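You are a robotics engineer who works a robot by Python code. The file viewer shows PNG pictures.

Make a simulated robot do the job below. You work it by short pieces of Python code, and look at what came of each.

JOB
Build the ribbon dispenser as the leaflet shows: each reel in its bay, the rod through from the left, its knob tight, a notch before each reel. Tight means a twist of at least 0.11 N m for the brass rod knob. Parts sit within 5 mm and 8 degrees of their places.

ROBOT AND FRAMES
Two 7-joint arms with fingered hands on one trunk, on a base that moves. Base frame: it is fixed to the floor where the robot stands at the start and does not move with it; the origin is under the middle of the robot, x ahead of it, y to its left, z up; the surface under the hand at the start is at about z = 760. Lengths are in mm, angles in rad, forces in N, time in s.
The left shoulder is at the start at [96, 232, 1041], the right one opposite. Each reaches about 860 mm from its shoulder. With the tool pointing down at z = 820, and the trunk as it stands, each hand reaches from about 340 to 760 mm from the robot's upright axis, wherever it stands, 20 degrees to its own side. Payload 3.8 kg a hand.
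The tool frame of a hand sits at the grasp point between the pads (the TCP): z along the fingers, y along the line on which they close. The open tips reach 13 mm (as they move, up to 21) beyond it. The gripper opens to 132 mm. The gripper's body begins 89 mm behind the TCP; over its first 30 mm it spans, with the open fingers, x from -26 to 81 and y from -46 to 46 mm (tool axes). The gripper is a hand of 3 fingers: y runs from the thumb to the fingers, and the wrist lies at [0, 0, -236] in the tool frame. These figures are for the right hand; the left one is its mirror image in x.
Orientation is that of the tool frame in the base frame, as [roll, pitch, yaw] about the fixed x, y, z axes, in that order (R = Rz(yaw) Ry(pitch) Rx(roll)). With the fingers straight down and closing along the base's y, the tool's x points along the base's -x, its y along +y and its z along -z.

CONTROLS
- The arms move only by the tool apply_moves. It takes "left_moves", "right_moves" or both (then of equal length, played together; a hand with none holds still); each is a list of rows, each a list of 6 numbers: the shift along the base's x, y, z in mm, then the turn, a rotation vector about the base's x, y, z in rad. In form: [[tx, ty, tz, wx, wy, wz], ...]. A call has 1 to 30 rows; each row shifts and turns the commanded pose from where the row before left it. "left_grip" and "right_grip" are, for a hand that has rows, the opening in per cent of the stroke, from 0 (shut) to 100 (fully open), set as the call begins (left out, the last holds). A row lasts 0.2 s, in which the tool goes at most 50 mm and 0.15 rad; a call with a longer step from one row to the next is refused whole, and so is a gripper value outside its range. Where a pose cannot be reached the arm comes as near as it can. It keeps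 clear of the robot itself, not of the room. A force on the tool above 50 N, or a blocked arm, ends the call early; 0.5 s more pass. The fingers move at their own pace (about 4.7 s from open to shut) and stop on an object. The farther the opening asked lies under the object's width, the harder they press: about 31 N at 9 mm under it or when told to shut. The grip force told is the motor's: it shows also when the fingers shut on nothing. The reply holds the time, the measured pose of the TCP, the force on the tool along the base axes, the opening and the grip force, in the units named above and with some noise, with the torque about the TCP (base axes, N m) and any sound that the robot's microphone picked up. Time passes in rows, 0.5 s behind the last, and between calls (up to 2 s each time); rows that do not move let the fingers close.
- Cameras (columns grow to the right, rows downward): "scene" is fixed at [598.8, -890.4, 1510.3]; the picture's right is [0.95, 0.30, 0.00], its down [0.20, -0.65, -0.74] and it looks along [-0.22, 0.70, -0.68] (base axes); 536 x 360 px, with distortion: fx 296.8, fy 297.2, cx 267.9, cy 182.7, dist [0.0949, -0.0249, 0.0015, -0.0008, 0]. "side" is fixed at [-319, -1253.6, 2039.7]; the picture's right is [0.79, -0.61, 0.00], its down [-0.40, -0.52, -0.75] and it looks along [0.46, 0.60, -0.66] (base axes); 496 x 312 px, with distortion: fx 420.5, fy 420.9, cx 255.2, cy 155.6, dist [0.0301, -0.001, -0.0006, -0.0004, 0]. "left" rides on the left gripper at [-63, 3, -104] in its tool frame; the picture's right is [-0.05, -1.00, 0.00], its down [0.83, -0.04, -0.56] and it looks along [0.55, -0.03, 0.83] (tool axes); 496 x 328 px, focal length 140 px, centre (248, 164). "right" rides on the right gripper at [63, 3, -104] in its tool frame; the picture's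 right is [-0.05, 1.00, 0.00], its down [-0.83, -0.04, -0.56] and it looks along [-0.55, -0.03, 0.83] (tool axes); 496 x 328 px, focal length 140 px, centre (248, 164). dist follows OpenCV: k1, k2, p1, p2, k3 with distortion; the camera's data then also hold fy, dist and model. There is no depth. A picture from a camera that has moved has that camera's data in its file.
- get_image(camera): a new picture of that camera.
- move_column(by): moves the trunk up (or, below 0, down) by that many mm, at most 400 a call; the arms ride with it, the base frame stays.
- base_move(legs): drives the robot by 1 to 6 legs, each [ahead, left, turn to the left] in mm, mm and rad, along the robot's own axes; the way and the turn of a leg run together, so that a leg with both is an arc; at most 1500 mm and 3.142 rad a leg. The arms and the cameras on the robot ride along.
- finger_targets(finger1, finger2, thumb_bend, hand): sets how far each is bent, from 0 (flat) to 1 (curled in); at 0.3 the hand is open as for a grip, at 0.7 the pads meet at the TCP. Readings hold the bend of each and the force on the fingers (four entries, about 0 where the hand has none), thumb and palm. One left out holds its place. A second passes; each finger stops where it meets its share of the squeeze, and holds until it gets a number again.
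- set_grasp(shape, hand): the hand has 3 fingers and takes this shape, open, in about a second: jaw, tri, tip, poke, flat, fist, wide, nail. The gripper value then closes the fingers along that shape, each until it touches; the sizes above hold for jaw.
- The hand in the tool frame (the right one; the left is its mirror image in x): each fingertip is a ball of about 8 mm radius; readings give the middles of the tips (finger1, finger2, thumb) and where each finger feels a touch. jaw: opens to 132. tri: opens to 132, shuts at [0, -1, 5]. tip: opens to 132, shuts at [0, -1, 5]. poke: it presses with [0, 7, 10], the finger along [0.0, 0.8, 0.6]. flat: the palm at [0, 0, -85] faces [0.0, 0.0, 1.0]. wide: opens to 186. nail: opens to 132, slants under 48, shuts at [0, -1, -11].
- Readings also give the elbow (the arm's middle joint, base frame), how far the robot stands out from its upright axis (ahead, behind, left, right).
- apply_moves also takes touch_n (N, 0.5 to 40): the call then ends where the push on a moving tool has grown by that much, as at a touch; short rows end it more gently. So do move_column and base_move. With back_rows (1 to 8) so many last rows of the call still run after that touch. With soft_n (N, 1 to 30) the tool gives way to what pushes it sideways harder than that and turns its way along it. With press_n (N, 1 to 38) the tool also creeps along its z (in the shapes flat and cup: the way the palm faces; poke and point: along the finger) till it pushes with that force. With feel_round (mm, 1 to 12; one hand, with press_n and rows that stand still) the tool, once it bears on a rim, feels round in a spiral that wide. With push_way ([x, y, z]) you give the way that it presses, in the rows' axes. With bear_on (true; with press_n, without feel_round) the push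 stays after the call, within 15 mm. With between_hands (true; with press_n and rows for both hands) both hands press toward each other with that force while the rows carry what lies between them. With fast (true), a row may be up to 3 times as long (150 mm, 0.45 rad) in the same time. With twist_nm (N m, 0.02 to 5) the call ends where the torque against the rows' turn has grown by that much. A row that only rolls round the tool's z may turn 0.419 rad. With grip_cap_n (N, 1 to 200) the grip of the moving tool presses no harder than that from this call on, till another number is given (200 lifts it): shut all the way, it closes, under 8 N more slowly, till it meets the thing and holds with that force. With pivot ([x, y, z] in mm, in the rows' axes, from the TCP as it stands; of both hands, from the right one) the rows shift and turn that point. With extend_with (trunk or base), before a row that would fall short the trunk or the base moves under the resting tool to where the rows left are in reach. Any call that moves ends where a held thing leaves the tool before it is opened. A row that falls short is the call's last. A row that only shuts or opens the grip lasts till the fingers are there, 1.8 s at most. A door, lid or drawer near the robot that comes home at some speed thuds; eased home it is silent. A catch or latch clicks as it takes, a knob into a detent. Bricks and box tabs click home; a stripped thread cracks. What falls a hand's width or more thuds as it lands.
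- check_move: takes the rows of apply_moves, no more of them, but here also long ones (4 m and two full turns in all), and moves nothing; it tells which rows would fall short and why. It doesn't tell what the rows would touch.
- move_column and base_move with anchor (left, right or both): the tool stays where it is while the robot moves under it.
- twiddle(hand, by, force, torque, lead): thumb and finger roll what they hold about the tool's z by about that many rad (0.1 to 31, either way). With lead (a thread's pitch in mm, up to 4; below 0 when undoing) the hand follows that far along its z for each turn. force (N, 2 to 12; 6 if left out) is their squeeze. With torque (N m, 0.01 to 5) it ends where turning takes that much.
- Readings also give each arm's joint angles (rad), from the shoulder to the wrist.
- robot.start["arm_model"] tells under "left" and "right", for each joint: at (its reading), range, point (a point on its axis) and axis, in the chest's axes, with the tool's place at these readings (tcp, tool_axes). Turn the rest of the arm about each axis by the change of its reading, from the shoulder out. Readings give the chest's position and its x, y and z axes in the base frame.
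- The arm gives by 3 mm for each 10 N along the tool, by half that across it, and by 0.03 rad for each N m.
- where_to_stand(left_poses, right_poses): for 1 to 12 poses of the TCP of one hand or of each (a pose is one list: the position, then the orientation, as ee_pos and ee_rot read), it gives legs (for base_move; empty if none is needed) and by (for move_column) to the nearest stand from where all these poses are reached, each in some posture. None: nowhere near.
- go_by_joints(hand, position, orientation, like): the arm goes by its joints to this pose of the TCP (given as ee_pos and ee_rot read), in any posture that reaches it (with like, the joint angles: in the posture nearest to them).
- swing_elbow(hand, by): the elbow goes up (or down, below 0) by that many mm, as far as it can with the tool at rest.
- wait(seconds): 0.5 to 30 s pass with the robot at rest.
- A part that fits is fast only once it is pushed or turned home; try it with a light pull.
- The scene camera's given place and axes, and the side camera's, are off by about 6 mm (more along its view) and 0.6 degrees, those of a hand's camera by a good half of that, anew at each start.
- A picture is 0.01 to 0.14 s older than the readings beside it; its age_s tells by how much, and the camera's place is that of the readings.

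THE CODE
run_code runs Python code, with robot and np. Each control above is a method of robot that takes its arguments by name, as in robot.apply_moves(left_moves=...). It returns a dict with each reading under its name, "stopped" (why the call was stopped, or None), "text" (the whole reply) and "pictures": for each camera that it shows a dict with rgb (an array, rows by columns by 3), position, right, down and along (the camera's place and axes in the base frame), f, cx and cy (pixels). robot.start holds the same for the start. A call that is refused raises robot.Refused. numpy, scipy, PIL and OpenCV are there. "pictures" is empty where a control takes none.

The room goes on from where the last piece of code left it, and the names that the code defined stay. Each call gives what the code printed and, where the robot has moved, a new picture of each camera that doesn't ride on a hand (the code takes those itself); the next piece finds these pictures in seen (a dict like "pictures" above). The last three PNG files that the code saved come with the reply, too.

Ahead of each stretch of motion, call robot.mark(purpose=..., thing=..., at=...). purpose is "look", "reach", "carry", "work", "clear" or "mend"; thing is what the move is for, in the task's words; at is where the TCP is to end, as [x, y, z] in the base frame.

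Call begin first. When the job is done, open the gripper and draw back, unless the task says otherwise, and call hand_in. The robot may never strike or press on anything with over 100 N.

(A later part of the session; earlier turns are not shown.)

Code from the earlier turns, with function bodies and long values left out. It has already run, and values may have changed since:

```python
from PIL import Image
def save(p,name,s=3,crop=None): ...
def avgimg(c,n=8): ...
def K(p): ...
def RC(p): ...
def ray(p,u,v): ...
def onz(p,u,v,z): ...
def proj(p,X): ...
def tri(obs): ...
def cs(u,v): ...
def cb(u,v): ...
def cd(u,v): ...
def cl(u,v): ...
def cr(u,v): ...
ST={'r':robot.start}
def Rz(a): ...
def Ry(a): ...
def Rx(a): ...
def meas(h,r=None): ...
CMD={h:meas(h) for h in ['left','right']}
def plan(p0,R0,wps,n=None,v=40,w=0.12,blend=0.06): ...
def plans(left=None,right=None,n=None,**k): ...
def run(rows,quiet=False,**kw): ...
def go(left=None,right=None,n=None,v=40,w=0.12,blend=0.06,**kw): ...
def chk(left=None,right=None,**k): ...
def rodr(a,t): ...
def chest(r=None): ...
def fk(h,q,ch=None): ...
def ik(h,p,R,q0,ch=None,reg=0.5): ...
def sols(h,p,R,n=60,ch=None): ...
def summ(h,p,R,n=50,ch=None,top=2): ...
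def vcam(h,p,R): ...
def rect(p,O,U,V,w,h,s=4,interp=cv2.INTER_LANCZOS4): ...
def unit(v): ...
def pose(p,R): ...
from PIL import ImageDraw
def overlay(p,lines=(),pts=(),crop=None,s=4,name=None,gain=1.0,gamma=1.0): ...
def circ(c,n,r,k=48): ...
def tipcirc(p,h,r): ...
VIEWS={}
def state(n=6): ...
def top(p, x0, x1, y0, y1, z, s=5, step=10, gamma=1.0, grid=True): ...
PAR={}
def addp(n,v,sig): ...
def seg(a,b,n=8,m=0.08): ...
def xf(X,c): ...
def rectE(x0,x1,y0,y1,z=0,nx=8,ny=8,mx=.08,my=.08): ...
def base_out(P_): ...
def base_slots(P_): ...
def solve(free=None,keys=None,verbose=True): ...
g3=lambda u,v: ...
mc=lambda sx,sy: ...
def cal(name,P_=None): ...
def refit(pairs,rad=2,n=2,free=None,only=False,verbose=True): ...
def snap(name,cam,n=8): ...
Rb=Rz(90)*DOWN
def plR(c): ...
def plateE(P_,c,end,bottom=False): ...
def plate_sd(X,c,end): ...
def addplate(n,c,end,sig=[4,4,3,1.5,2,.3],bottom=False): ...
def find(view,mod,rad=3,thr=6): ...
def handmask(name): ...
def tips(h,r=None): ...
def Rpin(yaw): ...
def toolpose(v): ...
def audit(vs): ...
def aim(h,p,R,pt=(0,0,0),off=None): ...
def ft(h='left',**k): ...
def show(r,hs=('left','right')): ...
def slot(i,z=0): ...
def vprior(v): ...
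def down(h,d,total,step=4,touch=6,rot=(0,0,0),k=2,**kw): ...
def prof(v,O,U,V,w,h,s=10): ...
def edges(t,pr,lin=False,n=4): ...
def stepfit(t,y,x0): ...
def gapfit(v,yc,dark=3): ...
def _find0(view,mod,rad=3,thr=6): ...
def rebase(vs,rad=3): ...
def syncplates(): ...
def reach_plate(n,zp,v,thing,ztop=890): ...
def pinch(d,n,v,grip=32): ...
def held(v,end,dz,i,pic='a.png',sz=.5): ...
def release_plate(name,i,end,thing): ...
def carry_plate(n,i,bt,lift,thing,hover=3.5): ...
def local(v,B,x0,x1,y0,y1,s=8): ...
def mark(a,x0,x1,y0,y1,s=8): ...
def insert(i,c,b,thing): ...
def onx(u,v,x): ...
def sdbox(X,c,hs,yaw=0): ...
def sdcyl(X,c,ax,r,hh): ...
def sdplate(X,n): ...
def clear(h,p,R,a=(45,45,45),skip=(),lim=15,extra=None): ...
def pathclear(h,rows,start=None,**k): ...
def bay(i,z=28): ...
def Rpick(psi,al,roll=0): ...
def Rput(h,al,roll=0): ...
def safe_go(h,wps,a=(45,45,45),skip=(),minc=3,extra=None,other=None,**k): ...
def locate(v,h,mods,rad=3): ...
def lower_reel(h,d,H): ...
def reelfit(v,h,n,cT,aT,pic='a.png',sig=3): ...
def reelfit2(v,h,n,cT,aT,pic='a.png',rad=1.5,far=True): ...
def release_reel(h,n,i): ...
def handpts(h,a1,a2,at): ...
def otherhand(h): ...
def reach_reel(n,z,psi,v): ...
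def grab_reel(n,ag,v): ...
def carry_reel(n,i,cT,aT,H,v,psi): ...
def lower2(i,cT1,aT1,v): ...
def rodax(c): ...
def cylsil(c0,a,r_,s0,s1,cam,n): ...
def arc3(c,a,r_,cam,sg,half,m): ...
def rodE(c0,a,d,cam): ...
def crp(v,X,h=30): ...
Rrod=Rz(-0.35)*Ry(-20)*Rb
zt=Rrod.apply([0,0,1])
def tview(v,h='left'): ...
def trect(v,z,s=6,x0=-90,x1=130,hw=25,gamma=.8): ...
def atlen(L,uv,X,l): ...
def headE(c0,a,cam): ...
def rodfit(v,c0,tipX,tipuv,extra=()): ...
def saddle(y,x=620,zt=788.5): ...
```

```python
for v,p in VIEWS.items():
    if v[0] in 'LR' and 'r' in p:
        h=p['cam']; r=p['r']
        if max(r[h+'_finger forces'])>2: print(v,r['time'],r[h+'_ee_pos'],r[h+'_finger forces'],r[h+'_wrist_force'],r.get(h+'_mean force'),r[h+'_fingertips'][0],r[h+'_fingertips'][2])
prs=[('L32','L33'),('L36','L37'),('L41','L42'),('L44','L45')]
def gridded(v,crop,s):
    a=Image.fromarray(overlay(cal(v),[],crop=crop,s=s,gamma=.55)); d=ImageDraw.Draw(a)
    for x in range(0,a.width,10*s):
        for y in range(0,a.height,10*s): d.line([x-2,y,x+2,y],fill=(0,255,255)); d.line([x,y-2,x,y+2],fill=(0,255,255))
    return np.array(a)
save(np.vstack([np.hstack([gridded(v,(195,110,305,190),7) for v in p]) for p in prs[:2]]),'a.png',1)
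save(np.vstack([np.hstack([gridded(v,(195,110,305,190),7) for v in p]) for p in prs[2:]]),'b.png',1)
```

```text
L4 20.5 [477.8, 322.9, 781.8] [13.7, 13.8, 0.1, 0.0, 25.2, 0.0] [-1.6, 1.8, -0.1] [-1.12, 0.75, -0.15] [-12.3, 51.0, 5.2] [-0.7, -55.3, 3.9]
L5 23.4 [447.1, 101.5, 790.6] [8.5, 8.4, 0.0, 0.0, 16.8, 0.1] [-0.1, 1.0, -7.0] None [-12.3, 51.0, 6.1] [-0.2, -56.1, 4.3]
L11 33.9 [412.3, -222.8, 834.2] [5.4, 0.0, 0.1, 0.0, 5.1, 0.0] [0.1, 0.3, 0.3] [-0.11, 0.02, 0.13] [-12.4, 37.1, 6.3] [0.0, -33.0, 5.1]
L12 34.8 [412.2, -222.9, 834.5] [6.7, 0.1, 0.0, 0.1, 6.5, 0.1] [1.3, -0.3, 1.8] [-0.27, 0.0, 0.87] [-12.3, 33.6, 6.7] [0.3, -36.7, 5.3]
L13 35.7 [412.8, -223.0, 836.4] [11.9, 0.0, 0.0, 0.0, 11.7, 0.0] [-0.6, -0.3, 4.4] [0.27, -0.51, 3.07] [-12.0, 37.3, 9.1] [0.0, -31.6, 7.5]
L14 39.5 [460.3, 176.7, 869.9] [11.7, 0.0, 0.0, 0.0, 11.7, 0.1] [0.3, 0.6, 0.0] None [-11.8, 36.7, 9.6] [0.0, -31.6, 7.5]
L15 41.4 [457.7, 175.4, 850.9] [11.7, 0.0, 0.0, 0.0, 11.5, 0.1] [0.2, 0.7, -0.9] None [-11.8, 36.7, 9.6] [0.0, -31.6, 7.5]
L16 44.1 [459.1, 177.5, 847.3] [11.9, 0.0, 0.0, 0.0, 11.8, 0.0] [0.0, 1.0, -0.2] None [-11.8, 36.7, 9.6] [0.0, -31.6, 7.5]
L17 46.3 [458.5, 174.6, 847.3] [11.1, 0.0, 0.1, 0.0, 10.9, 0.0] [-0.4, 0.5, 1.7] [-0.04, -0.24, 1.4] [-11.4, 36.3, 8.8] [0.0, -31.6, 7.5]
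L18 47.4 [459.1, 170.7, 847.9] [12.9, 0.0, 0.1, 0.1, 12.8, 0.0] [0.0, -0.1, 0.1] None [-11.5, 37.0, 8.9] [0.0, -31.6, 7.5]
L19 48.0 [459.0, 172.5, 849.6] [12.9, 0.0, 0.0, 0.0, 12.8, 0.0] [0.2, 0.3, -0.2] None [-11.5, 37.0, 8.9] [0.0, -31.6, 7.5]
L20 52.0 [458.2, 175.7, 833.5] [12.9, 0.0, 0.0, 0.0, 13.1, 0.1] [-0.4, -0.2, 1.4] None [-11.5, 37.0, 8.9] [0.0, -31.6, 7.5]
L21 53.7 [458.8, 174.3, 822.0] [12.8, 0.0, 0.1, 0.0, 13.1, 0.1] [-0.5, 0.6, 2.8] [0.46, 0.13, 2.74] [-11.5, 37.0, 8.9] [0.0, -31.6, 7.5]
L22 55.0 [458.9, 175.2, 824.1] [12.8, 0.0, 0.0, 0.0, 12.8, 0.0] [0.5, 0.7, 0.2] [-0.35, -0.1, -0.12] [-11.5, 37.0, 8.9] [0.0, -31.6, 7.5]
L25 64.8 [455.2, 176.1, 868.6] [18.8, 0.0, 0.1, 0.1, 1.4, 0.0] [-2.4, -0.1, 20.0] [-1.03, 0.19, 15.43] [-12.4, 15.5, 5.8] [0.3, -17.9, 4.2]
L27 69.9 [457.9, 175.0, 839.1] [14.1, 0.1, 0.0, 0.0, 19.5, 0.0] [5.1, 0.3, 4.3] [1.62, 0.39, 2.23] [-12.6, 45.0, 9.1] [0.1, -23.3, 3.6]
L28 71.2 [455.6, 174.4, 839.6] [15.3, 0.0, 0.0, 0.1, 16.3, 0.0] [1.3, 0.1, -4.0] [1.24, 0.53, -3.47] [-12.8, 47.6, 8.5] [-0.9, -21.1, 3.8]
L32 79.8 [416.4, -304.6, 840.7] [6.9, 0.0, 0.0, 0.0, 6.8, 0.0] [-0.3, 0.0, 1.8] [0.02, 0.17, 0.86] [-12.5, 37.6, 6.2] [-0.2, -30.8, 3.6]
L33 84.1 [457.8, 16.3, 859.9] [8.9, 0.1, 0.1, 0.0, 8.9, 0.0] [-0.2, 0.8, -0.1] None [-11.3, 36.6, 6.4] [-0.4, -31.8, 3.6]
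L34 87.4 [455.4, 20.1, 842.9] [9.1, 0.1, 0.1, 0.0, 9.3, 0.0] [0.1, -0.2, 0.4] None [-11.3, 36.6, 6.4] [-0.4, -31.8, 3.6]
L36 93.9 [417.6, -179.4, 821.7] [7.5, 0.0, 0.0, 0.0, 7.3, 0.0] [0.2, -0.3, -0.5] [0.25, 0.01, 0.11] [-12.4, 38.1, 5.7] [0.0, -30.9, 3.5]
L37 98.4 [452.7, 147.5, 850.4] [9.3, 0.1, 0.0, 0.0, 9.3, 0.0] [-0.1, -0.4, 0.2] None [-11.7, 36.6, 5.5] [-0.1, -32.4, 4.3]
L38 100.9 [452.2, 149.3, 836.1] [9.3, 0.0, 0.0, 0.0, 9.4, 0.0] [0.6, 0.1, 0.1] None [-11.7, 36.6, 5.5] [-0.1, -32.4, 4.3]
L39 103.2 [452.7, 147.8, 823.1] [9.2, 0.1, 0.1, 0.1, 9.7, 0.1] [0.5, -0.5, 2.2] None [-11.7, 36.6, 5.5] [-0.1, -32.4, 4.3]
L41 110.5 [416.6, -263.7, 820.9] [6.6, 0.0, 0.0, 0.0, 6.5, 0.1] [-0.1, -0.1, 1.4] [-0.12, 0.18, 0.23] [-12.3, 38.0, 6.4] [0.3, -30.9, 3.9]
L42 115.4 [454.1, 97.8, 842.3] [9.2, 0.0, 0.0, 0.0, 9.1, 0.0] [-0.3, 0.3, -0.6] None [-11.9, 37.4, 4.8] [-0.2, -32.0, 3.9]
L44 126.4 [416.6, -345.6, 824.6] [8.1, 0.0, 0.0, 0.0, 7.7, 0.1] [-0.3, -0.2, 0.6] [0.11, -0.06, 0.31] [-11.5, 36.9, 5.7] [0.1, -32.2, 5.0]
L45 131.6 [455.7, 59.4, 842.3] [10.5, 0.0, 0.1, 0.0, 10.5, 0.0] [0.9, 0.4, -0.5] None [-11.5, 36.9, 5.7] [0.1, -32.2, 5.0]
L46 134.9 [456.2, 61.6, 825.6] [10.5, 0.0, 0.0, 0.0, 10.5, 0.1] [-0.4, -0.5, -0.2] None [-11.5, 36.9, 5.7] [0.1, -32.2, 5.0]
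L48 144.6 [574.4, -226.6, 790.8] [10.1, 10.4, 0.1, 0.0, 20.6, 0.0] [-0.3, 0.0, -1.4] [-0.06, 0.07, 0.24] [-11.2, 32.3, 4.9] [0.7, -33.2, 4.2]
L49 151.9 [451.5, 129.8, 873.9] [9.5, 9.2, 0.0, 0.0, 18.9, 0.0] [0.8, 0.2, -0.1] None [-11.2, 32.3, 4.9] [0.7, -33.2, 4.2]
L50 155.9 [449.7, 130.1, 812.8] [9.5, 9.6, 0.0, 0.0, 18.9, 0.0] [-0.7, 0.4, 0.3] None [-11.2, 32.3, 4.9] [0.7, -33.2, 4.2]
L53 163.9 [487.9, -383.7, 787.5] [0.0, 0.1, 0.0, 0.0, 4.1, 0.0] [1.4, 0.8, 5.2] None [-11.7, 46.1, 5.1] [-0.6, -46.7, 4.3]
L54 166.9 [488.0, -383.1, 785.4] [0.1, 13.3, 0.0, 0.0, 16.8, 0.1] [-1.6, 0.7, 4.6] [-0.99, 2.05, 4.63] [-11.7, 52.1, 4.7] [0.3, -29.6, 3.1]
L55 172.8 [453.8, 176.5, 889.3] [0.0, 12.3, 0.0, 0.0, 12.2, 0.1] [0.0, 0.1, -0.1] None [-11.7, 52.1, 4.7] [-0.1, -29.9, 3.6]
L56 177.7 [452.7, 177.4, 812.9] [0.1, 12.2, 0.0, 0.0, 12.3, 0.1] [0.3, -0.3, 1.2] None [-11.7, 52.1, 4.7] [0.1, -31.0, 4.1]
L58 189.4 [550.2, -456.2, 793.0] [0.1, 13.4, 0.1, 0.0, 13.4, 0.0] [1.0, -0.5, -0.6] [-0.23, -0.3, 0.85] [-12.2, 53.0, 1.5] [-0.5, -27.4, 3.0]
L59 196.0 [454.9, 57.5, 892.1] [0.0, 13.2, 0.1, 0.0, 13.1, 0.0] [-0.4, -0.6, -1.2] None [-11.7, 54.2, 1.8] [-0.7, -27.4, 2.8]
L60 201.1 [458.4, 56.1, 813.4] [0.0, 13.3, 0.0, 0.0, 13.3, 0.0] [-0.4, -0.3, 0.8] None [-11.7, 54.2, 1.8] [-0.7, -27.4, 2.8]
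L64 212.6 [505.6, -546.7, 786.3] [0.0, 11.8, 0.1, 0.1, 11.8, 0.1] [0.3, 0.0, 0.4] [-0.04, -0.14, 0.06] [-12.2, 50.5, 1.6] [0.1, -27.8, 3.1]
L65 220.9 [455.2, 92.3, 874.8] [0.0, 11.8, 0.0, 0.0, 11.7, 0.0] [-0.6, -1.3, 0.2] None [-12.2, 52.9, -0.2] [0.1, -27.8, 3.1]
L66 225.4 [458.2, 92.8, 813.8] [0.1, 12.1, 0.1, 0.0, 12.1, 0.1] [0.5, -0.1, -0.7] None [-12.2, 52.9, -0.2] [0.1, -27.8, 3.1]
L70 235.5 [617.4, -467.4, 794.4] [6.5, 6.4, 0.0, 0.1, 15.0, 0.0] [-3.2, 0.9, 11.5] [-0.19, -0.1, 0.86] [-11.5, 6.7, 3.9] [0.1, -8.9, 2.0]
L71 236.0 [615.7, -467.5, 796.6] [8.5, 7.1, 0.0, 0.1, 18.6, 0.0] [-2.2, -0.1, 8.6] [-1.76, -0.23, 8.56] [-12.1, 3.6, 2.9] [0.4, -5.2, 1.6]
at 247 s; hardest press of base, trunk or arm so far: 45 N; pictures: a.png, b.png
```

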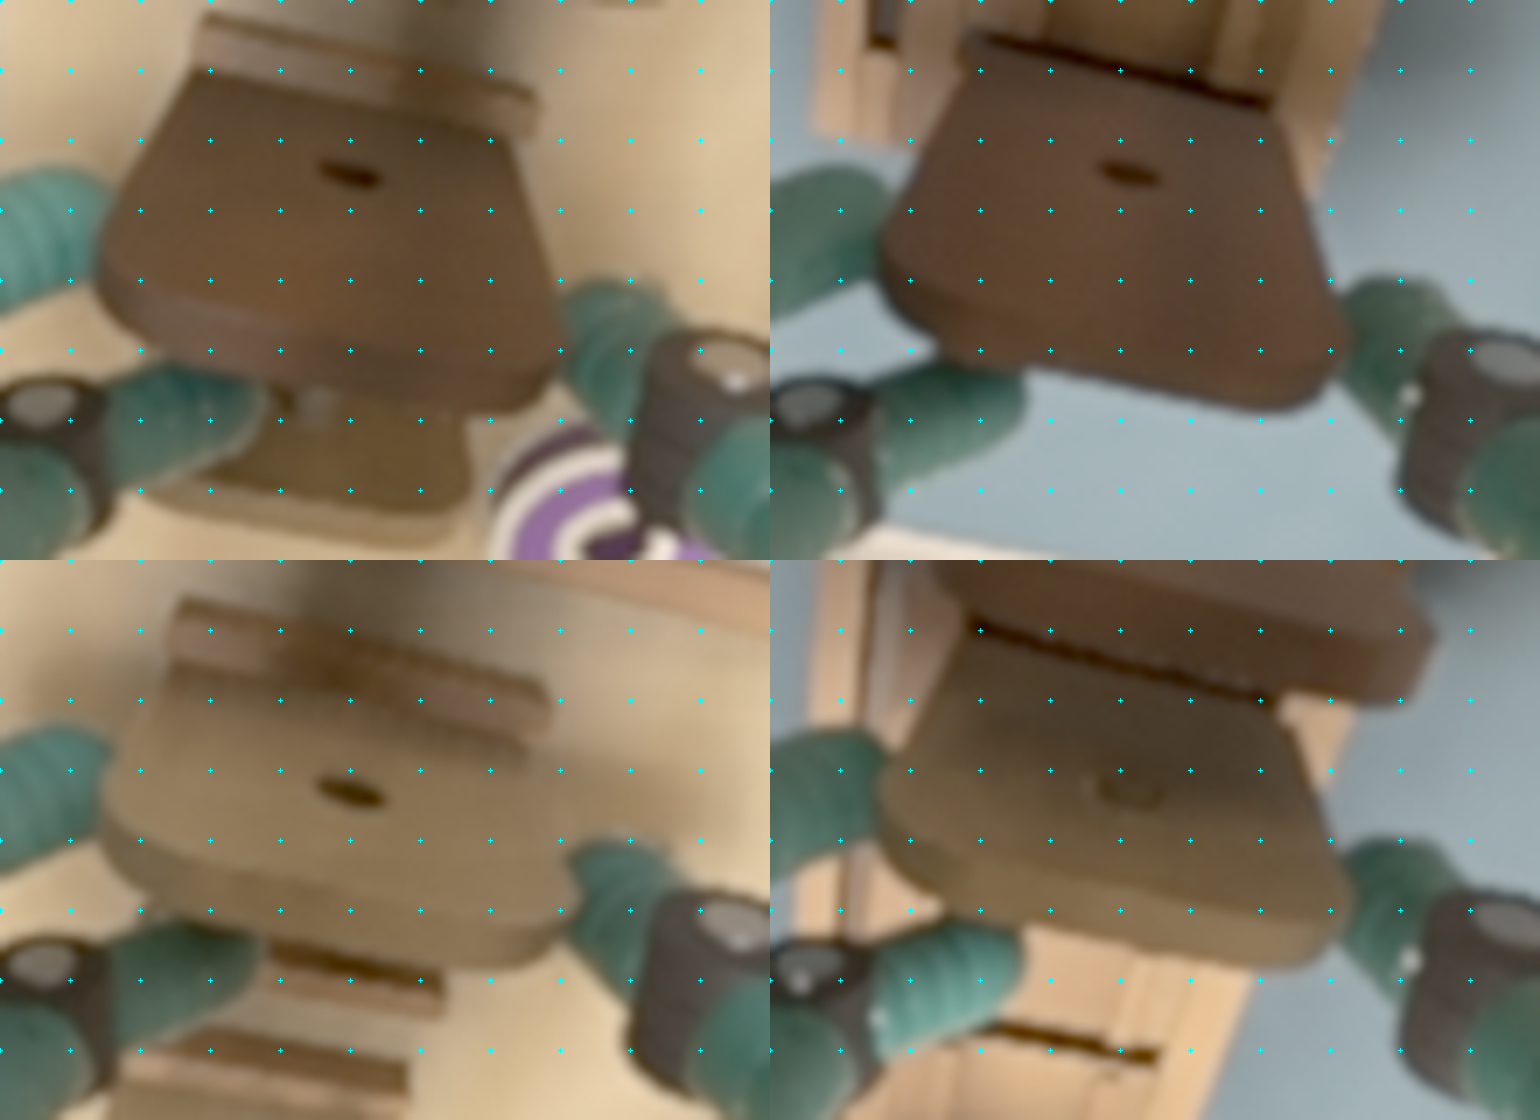

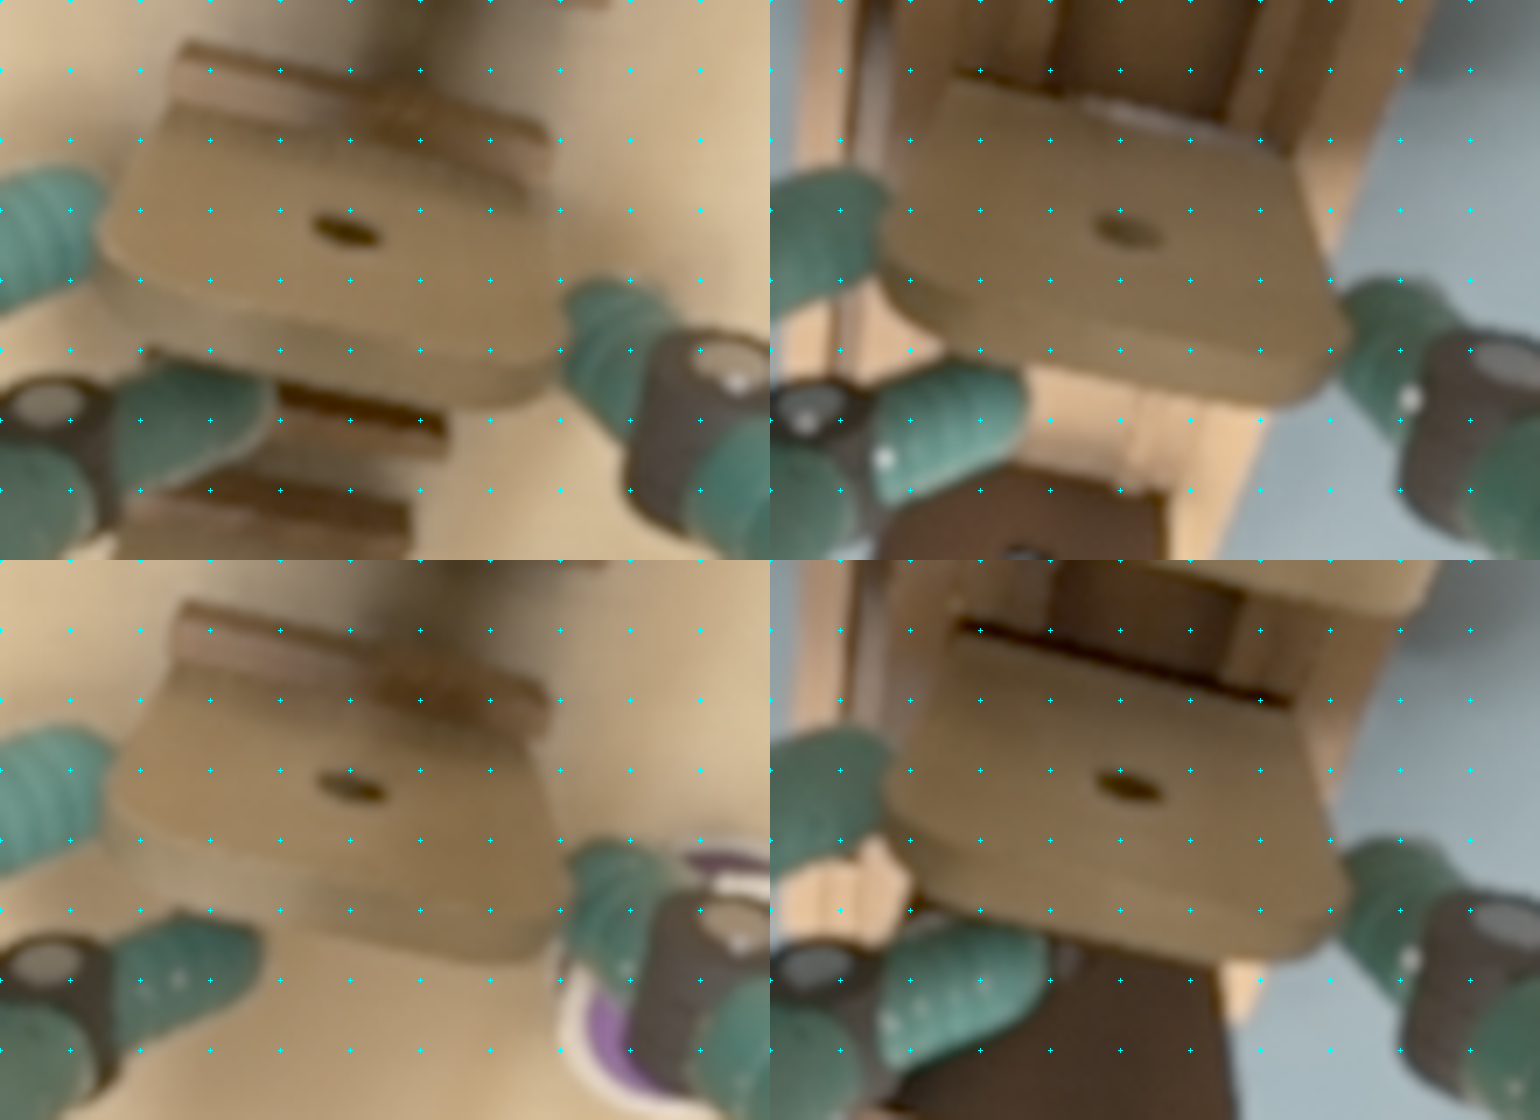

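```python
d=-zt*34
robot.mark(purpose='mend',thing='rod',at=(CMD['left'][0]+d+[0,0,5]).round().tolist())
r=run({'left_moves':[[0,0,1.2,0,0,0]]*4+[[*map(float,d*k),0,0,0] for k in(.1,.25,.35,.3)]},left_grip=45); print(r['left_fingertips'])
if not r['stopped']:
    r=robot.set_grasp(shape='nail',hand='left'); ST['r']=r; show(r,['left']); print(r['left_fingertips'])
snap('L79','left',8); snap('S79','scene',8)
save(np.vstack([top(cal(v),585,670,-595,-370,786,s=6) for v in('L79','S79')]),'b.png',1)
```

```text
t 248.8 stopped: None
  left [610.8, -468.5, 820.2] [-2.788, 0.001, -1.582] F [-0.4, 0.1, -0.3] T [-0.01, 0.02, 0.01] w 60.9 g 0.0 ff [0.0, 0.0, 0.0, 0.1, 0.0, 0.0] cmd [611.7, -468.2, 820.6]
[[-12.4, 39.0, 4.9], [12.4, 39.1, 5.3], [-0.4, -39.1, 3.8]]
t 249.7 stopped: None
  left [610.8, -468.5, 820.3] [-2.788, 0.001, -1.584] F [-0.5, -0.5, 0.3] T [0.0, 0.0, 0.01] w 131.6 g 0.1 ff [0.0, 0.0, 0.0, 0.0, 0.1, 0.0] cmd [611.7, -468.2, 820.6]
[[-11.7, 72.8, 6.1], [12.1, 73.4, 5.6], [0.4, -73.8, 4.4]]
at 250 s; hardest press of base, trunk or arm so far: 45 N; pictures: scene, side, b.png
```

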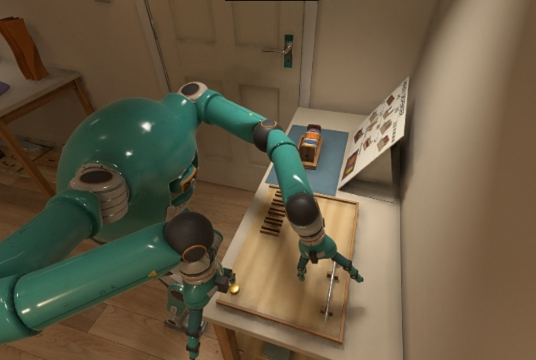

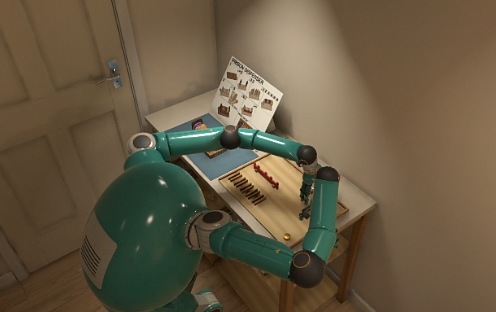

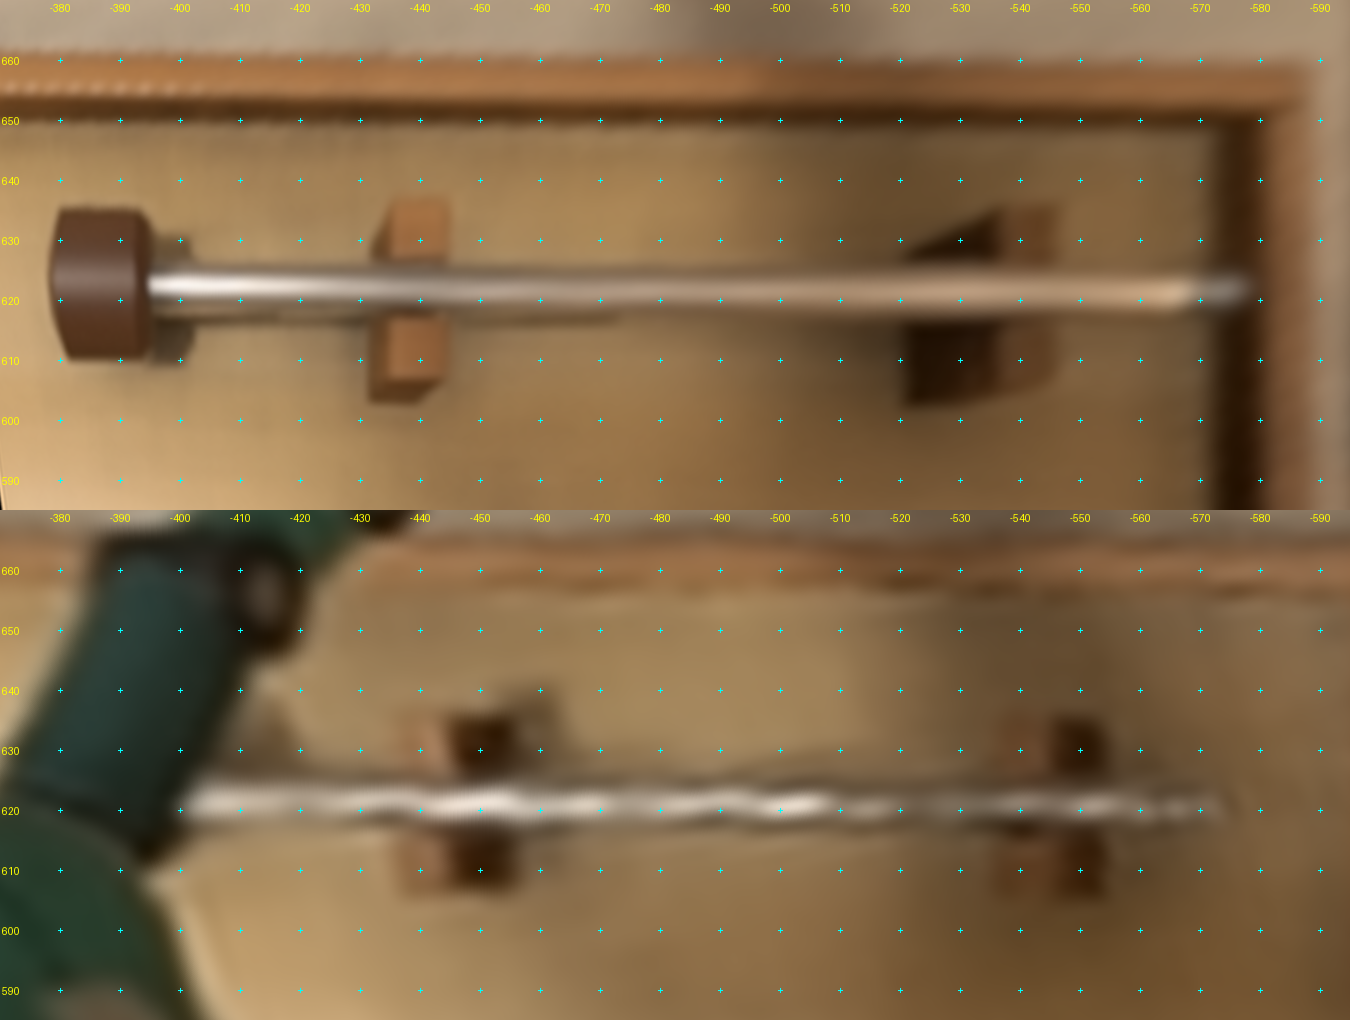

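```python
d=zt*38; w_=np.r_[np.linspace(.3,1.6,18),1.3,.8,.4]; w_/=w_.sum()
robot.mark(purpose='reach',thing='rod',at=(CMD['left'][0]+d).round().tolist())
r=run({'left_moves':[[*map(float,d*k),0,0,0] for k in w_]},left_grip=15,touch_n=4); print(r['left_fingertips'],r['left_bend'],tips('left'))
snap('L80','left',12); snap('S80','scene',8)
save(np.vstack([trect('L79',35.9),trect('L80',-2)]),'b.png',1); save(VIEWS['L80'],'a.png',5,crop=(130,30,370,280)); save(VIEWS['S80'],'c.png',8,crop=(280,230,370,330))
```

```text
t 256.5 stopped: None
  left [624.8, -468.1, 783.6] [-2.788, 0.001, -1.584] F [0.2, -0.1, 0.5] T [-0.02, 0.01, 0.0] w 20.0 g 0.1 ff [0.0, 0.0, 0.1, 0.1, 0.1, 0.0] cmd [624.7, -468.3, 784.9]
[[-11.6, 18.3, -10.9], [12.1, 17.9, -10.7], [0.3, -18.7, -12.4]] [0.7, 0.7, 0.53] [[ 604.013 -456.228  787.501]
 [ 604.144 -479.932  787.428]
 [ 638.044 -468.593  801.708]]
at 256 s; hardest press of base, trunk or arm so far: 45 N; pictures: scene, side, b.png, a.png, c.png
```

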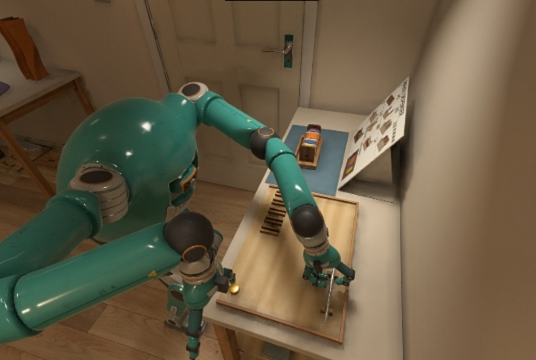

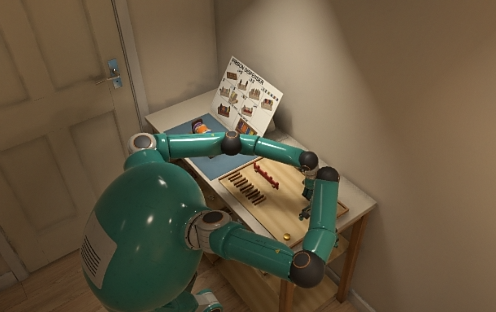

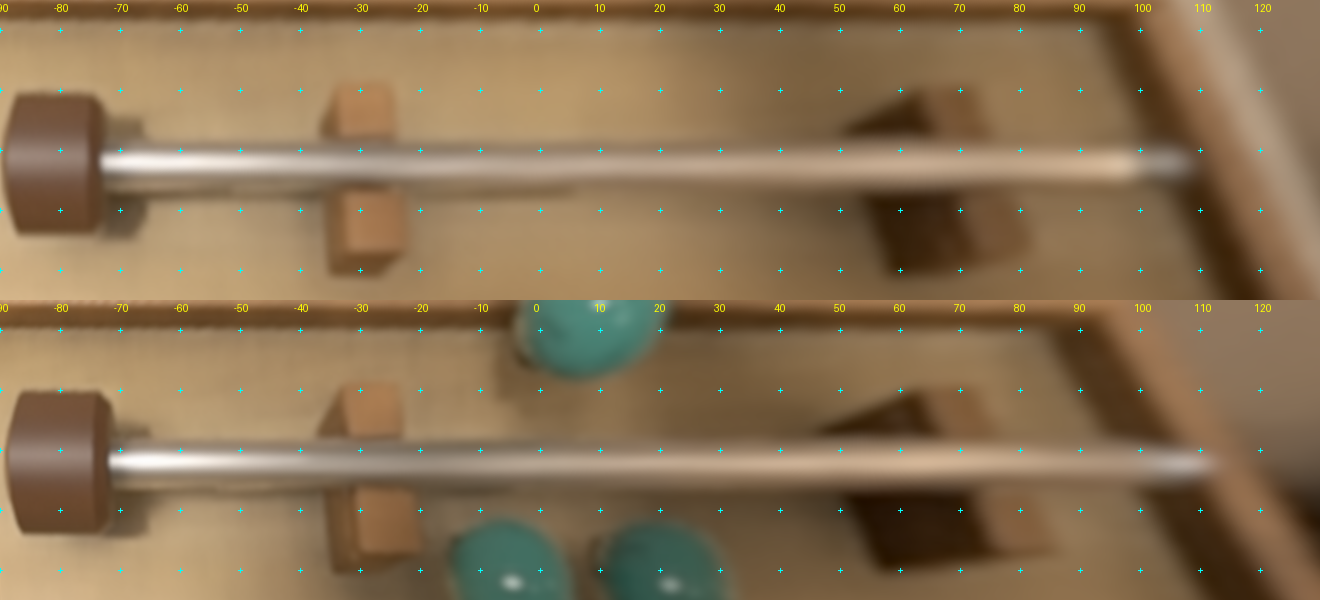

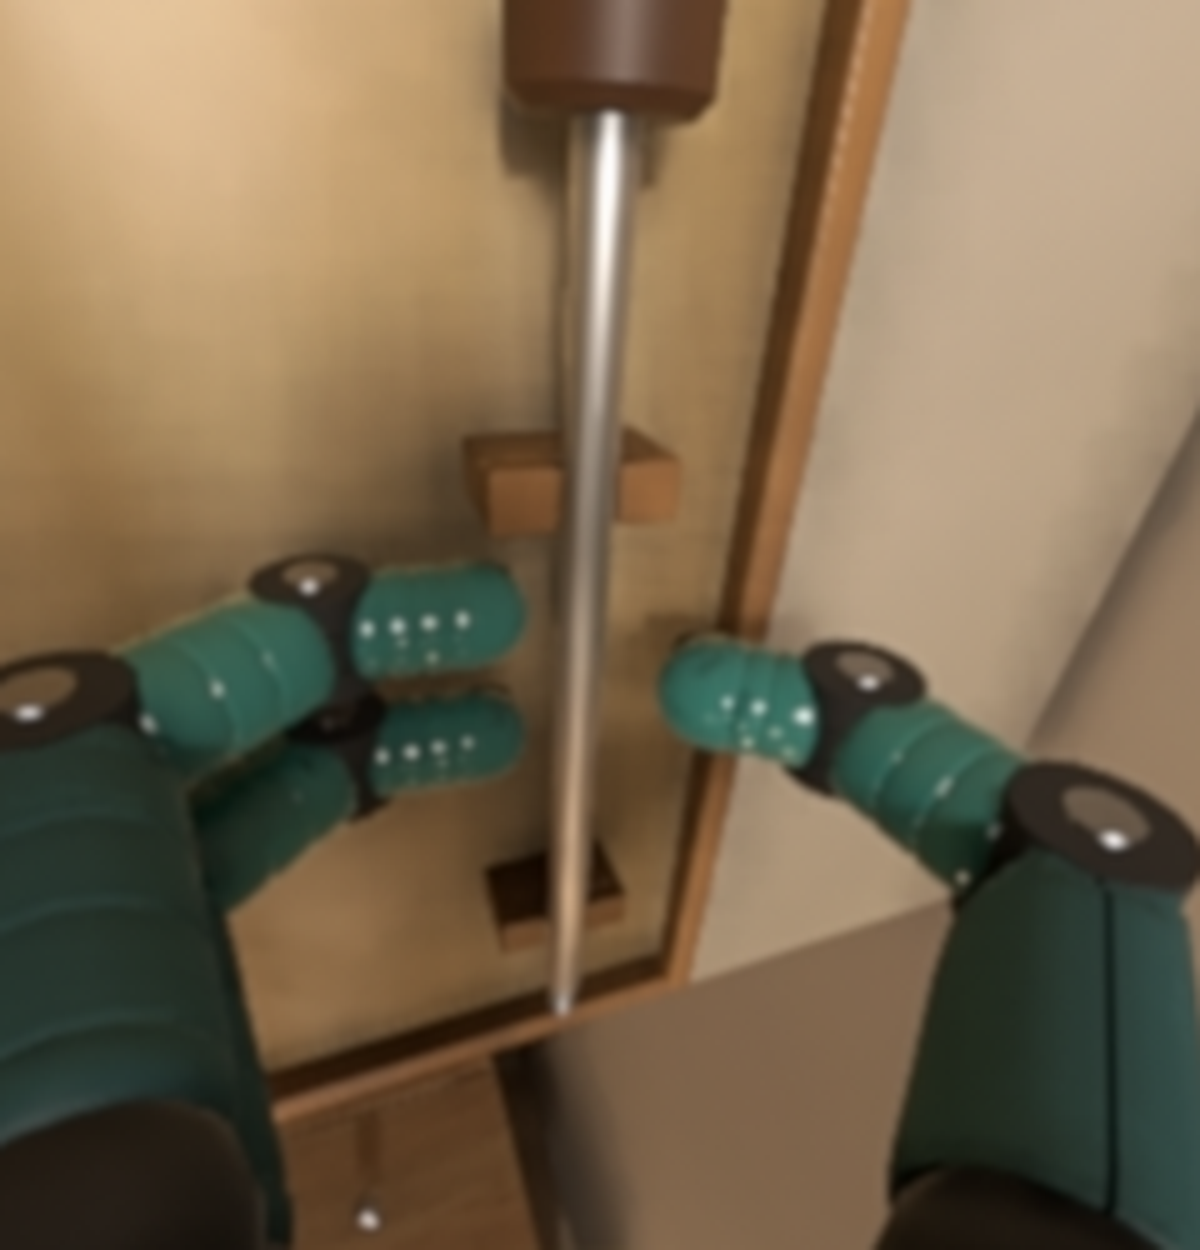

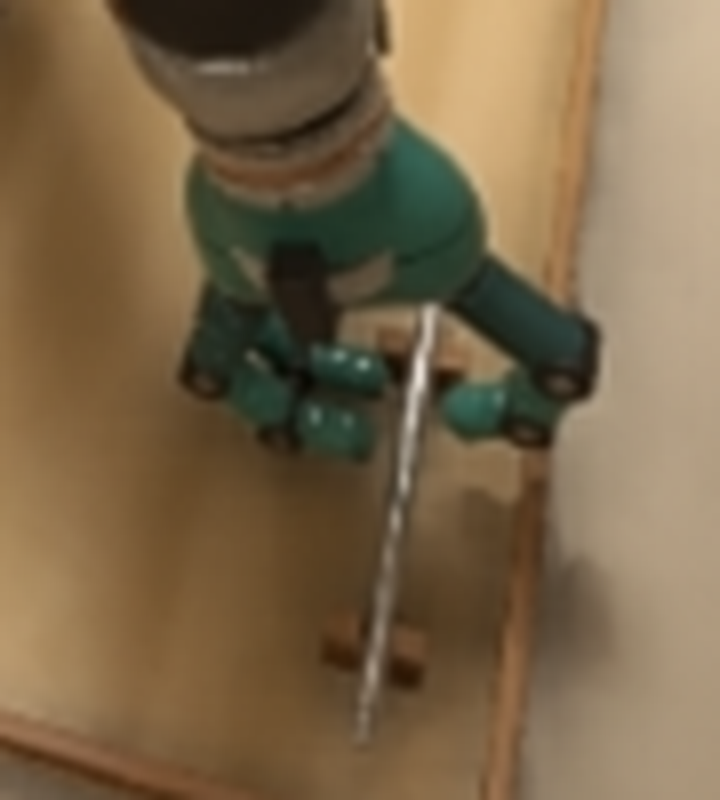

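```python
d=Rrod.apply([-1,2.4,4.2])
r=run({'left_moves':[[*map(float,d),0,0,0]]+[[0]*6]*10},left_grip=0,grip_cap_n=8); print(r['left_fingertips'],tips('left'))
snap('L81','left',12)
save(np.vstack([trect('L80',-2.3),trect('L81',-6.5)]),'b.png',1); save(VIEWS['L81'],'a.png',4,crop=(130,0,370,280))
```

```text
t 258.7 stopped: None
  left [622.9, -467.3, 779.3] [-2.788, 0.001, -1.582] F [-1.3, 0.1, 1.8] T [0.0, 0.0, 0.05] w 2.7 g 8.3 ff [3.6, 3.1, 0.1, 0.0, 6.1, 0.0] cmd [623.9, -467.3, 780.1]
  > left_mean force: [-0.89, -0.13, 0.92]
  > left_touch: [[-12.2, 2.4, -7.5], [10.5, 2.3, -7.0], [1.0, -4.4, -7.1]]
  > right_mean force: [0.26, -0.02, 0.03]
[[-11.3, 8.4, -10.6], [12.5, 8.0, -11.5], [-0.1, -10.9, -12.2]] [[ 611.476 -455.878  786.347]
 [ 611.273 -479.679  787.306]
 [ 628.902 -467.282  794.52 ]]
at 259 s; hardest press of base, trunk or arm so far: 45 N; pictures: scene, side, b.png, a.png
```

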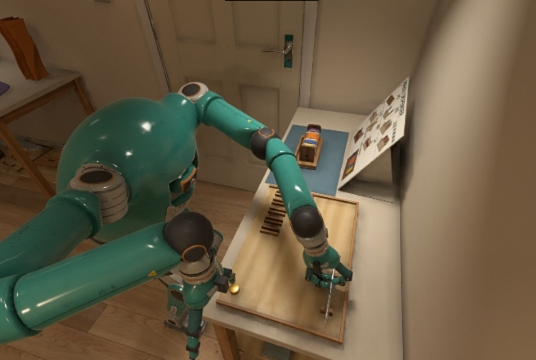

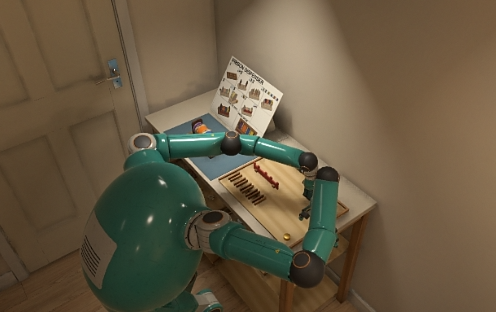

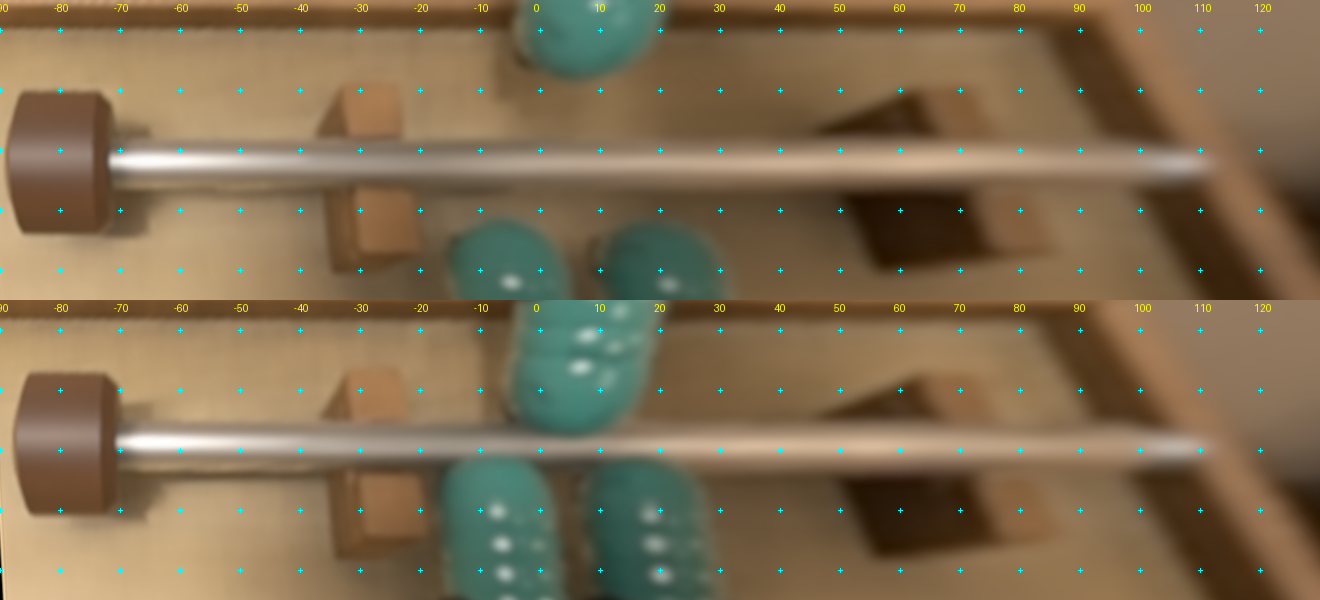

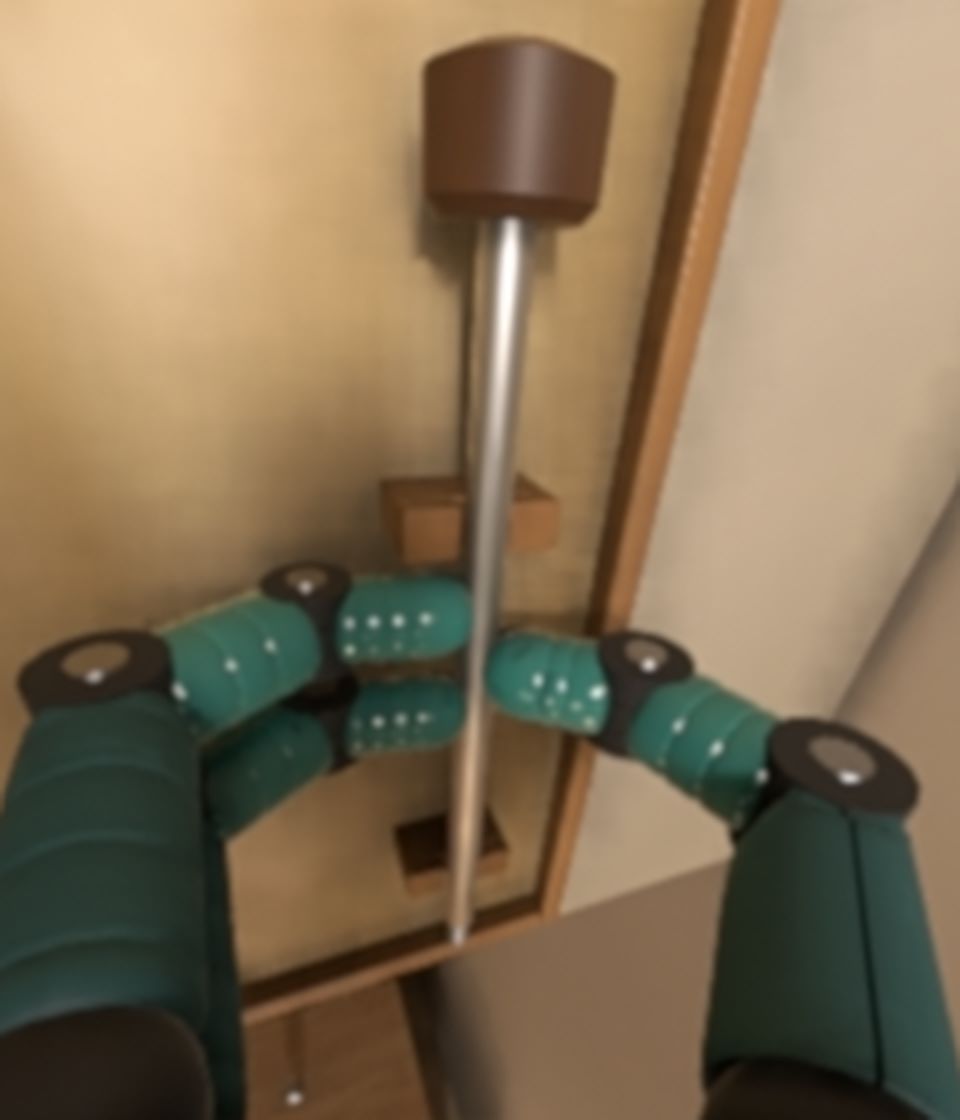

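```python
robot.mark(purpose='carry',thing='rod',at=[448,300,806])
r=run({'left_moves':[[0,0,2,0,0,0]]*2+[[0]*6]*2}); print(r['left_fingertips'])
snap('L82','left',12)
r=robot.wait(seconds=1.5); ST['r']=r; show(r,['left']); print(r['left_fingertips'])
snap('L83','left',12)
save(np.vstack([trect(v,-6) for v in('L81','L82','L83')]),'b.png',1)
```

```text
t 259.6 stopped: None
  left [622.2, -468.2, 783.5] [-2.788, 0.001, -1.582] F [-1.1, -0.2, -1.0] T [-0.03, 0.01, -0.01] w 1.7 g 8.0 ff [3.7, 3.2, 0.1, 0.0, 5.2, 0.0] cmd [623.9, -467.3, 784.1]
  > left_mean force: [-0.89, 0.16, -0.74]
  > left_touch: [[-13.4, 3.5, -5.7], [9.2, 2.2, -6.2], [1.5, -4.1, -6.2]]
  > right_mean force: [0.13, -0.18, -0.47]
[[-11.3, 8.4, -10.6], [12.5, 8.0, -11.5], [-0.1, -10.9, -12.2]]
t 261.1 stopped: None
  left [622.2, -468.1, 783.5] [-2.788, 0.001, -1.582] F [-0.6, -0.3, -0.4] T [-0.03, -0.02, 0.07] w 1.9 g 7.6 ff [4.0, 3.0, 0.1, 0.0, 5.1, 0.0] cmd [623.9, -467.3, 784.1]
  > left_mean force: [-1.29, 0.03, -0.94]
  > left_touch: [[-14.5, 3.1, -4.5], [8.8, 1.6, -5.9], [1.0, -3.5, -6.6]]
  > right_mean force: [-0.17, -0.06, 0.1]
[[-11.3, 8.4, -10.6], [12.5, 8.0, -11.5], [-0.1, -10.9, -12.2]]
at 261 s; hardest press of base, trunk or arm so far: 45 N; pictures: scene, side, b.png
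```

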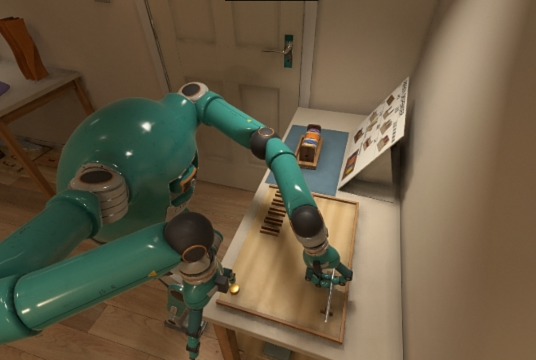

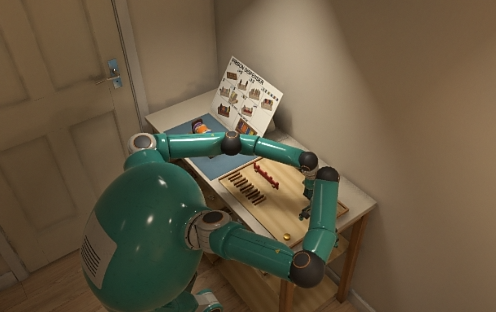

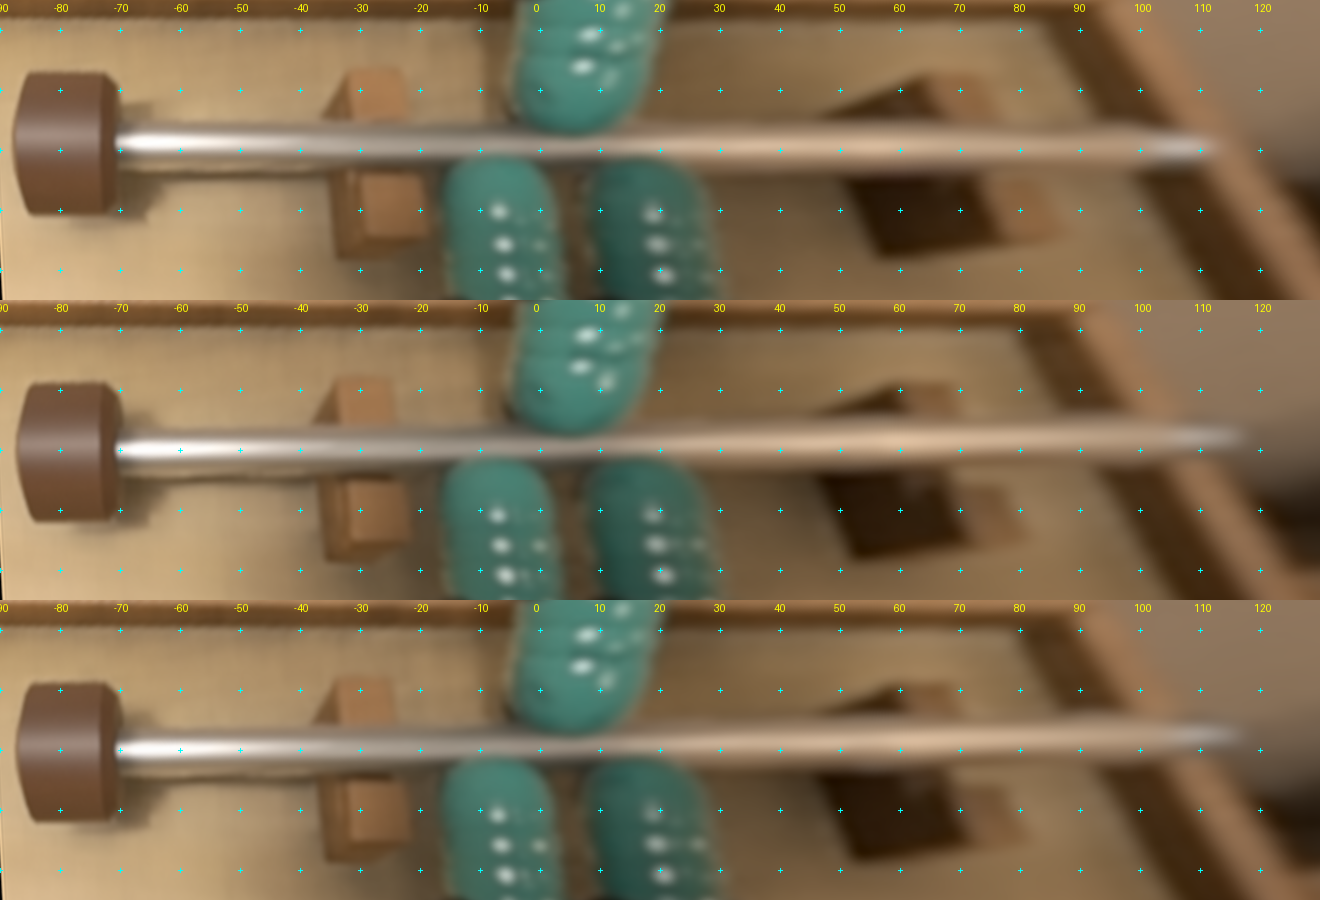

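```python
print(VIEWS['L56']['r']['left_elbow'],VIEWS['L55']['r']['left_elbow'])
r=run({'left_moves':[[-.7,0,3,0,0,0],[0,0,5,0,0,0],[0,0,4,0,0,0]]}); snap('L84','left',8)
save(np.vstack([trect(v,-5) for v in('L83','L84')]),'b.png',1)
f=r['left_finger forces']
bax=Rz(PAR['base'][3]).apply([0,1,0]); H0=slot(0,28.3)+4*bax
Rins=Rz(PAR['base'][3])*Rb; TIP=np.array([112,-1,-4.5])
ai=aim('left',H0+12*bax,Rins,TIP); p,R=CMD['left']
rodx=[[x,-1,-4.5,4] for x in range(-70,113,13)]+[[-78,-1,-4.5,14]]
wps=[(p+[-12,5,45],R),([500,-280,900],Ry(-10)*Rb),([445,200,905],Rins),(ai[0]+[0,22,95],Rins),(ai[0]+[0,14,25],Rins),ai]
rows=plans(left=wps,blend=.03,v=36); print(len(rows['left_moves']),pathclear('left',rows,a=(9,9,11),extra=rodx,skip=['rod'])); chk(left=wps)
print(f)
```

```text
[175.9, 222.6, 1078.5] [173.1, 222.0, 1095.4]
t 262.2 stopped: None
  left [622.5, -468.1, 794.1] [-2.788, 0.001, -1.582] F [-0.4, 0.4, -0.6] T [-0.03, 0.04, -0.01] w 1.9 g 8.5 ff [3.3, 2.9, 0.1, 0.0, 5.6, 0.1] cmd [623.2, -467.3, 796.1]
  > left_touch: [[-12.8, 1.4, -5.6], [9.4, 2.1, -5.8], [-0.7, -5.8, -7.1]]
35 {'tray': (11.8, 0), 'e0': (8.0, 34)}
every row is in reach
left fingertips at the last pose, as now bent (base frame): [[434.0, 322.0, 817.0], [435.0, 298.0, 818.0], [454.0, 310.0, 819.0]]
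[3.3, 2.9, 0.1, 0.0, 5.6, 0.1]
at 262 s; hardest press of base, trunk or arm so far: 45 N; pictures: scene, side, b.png
```

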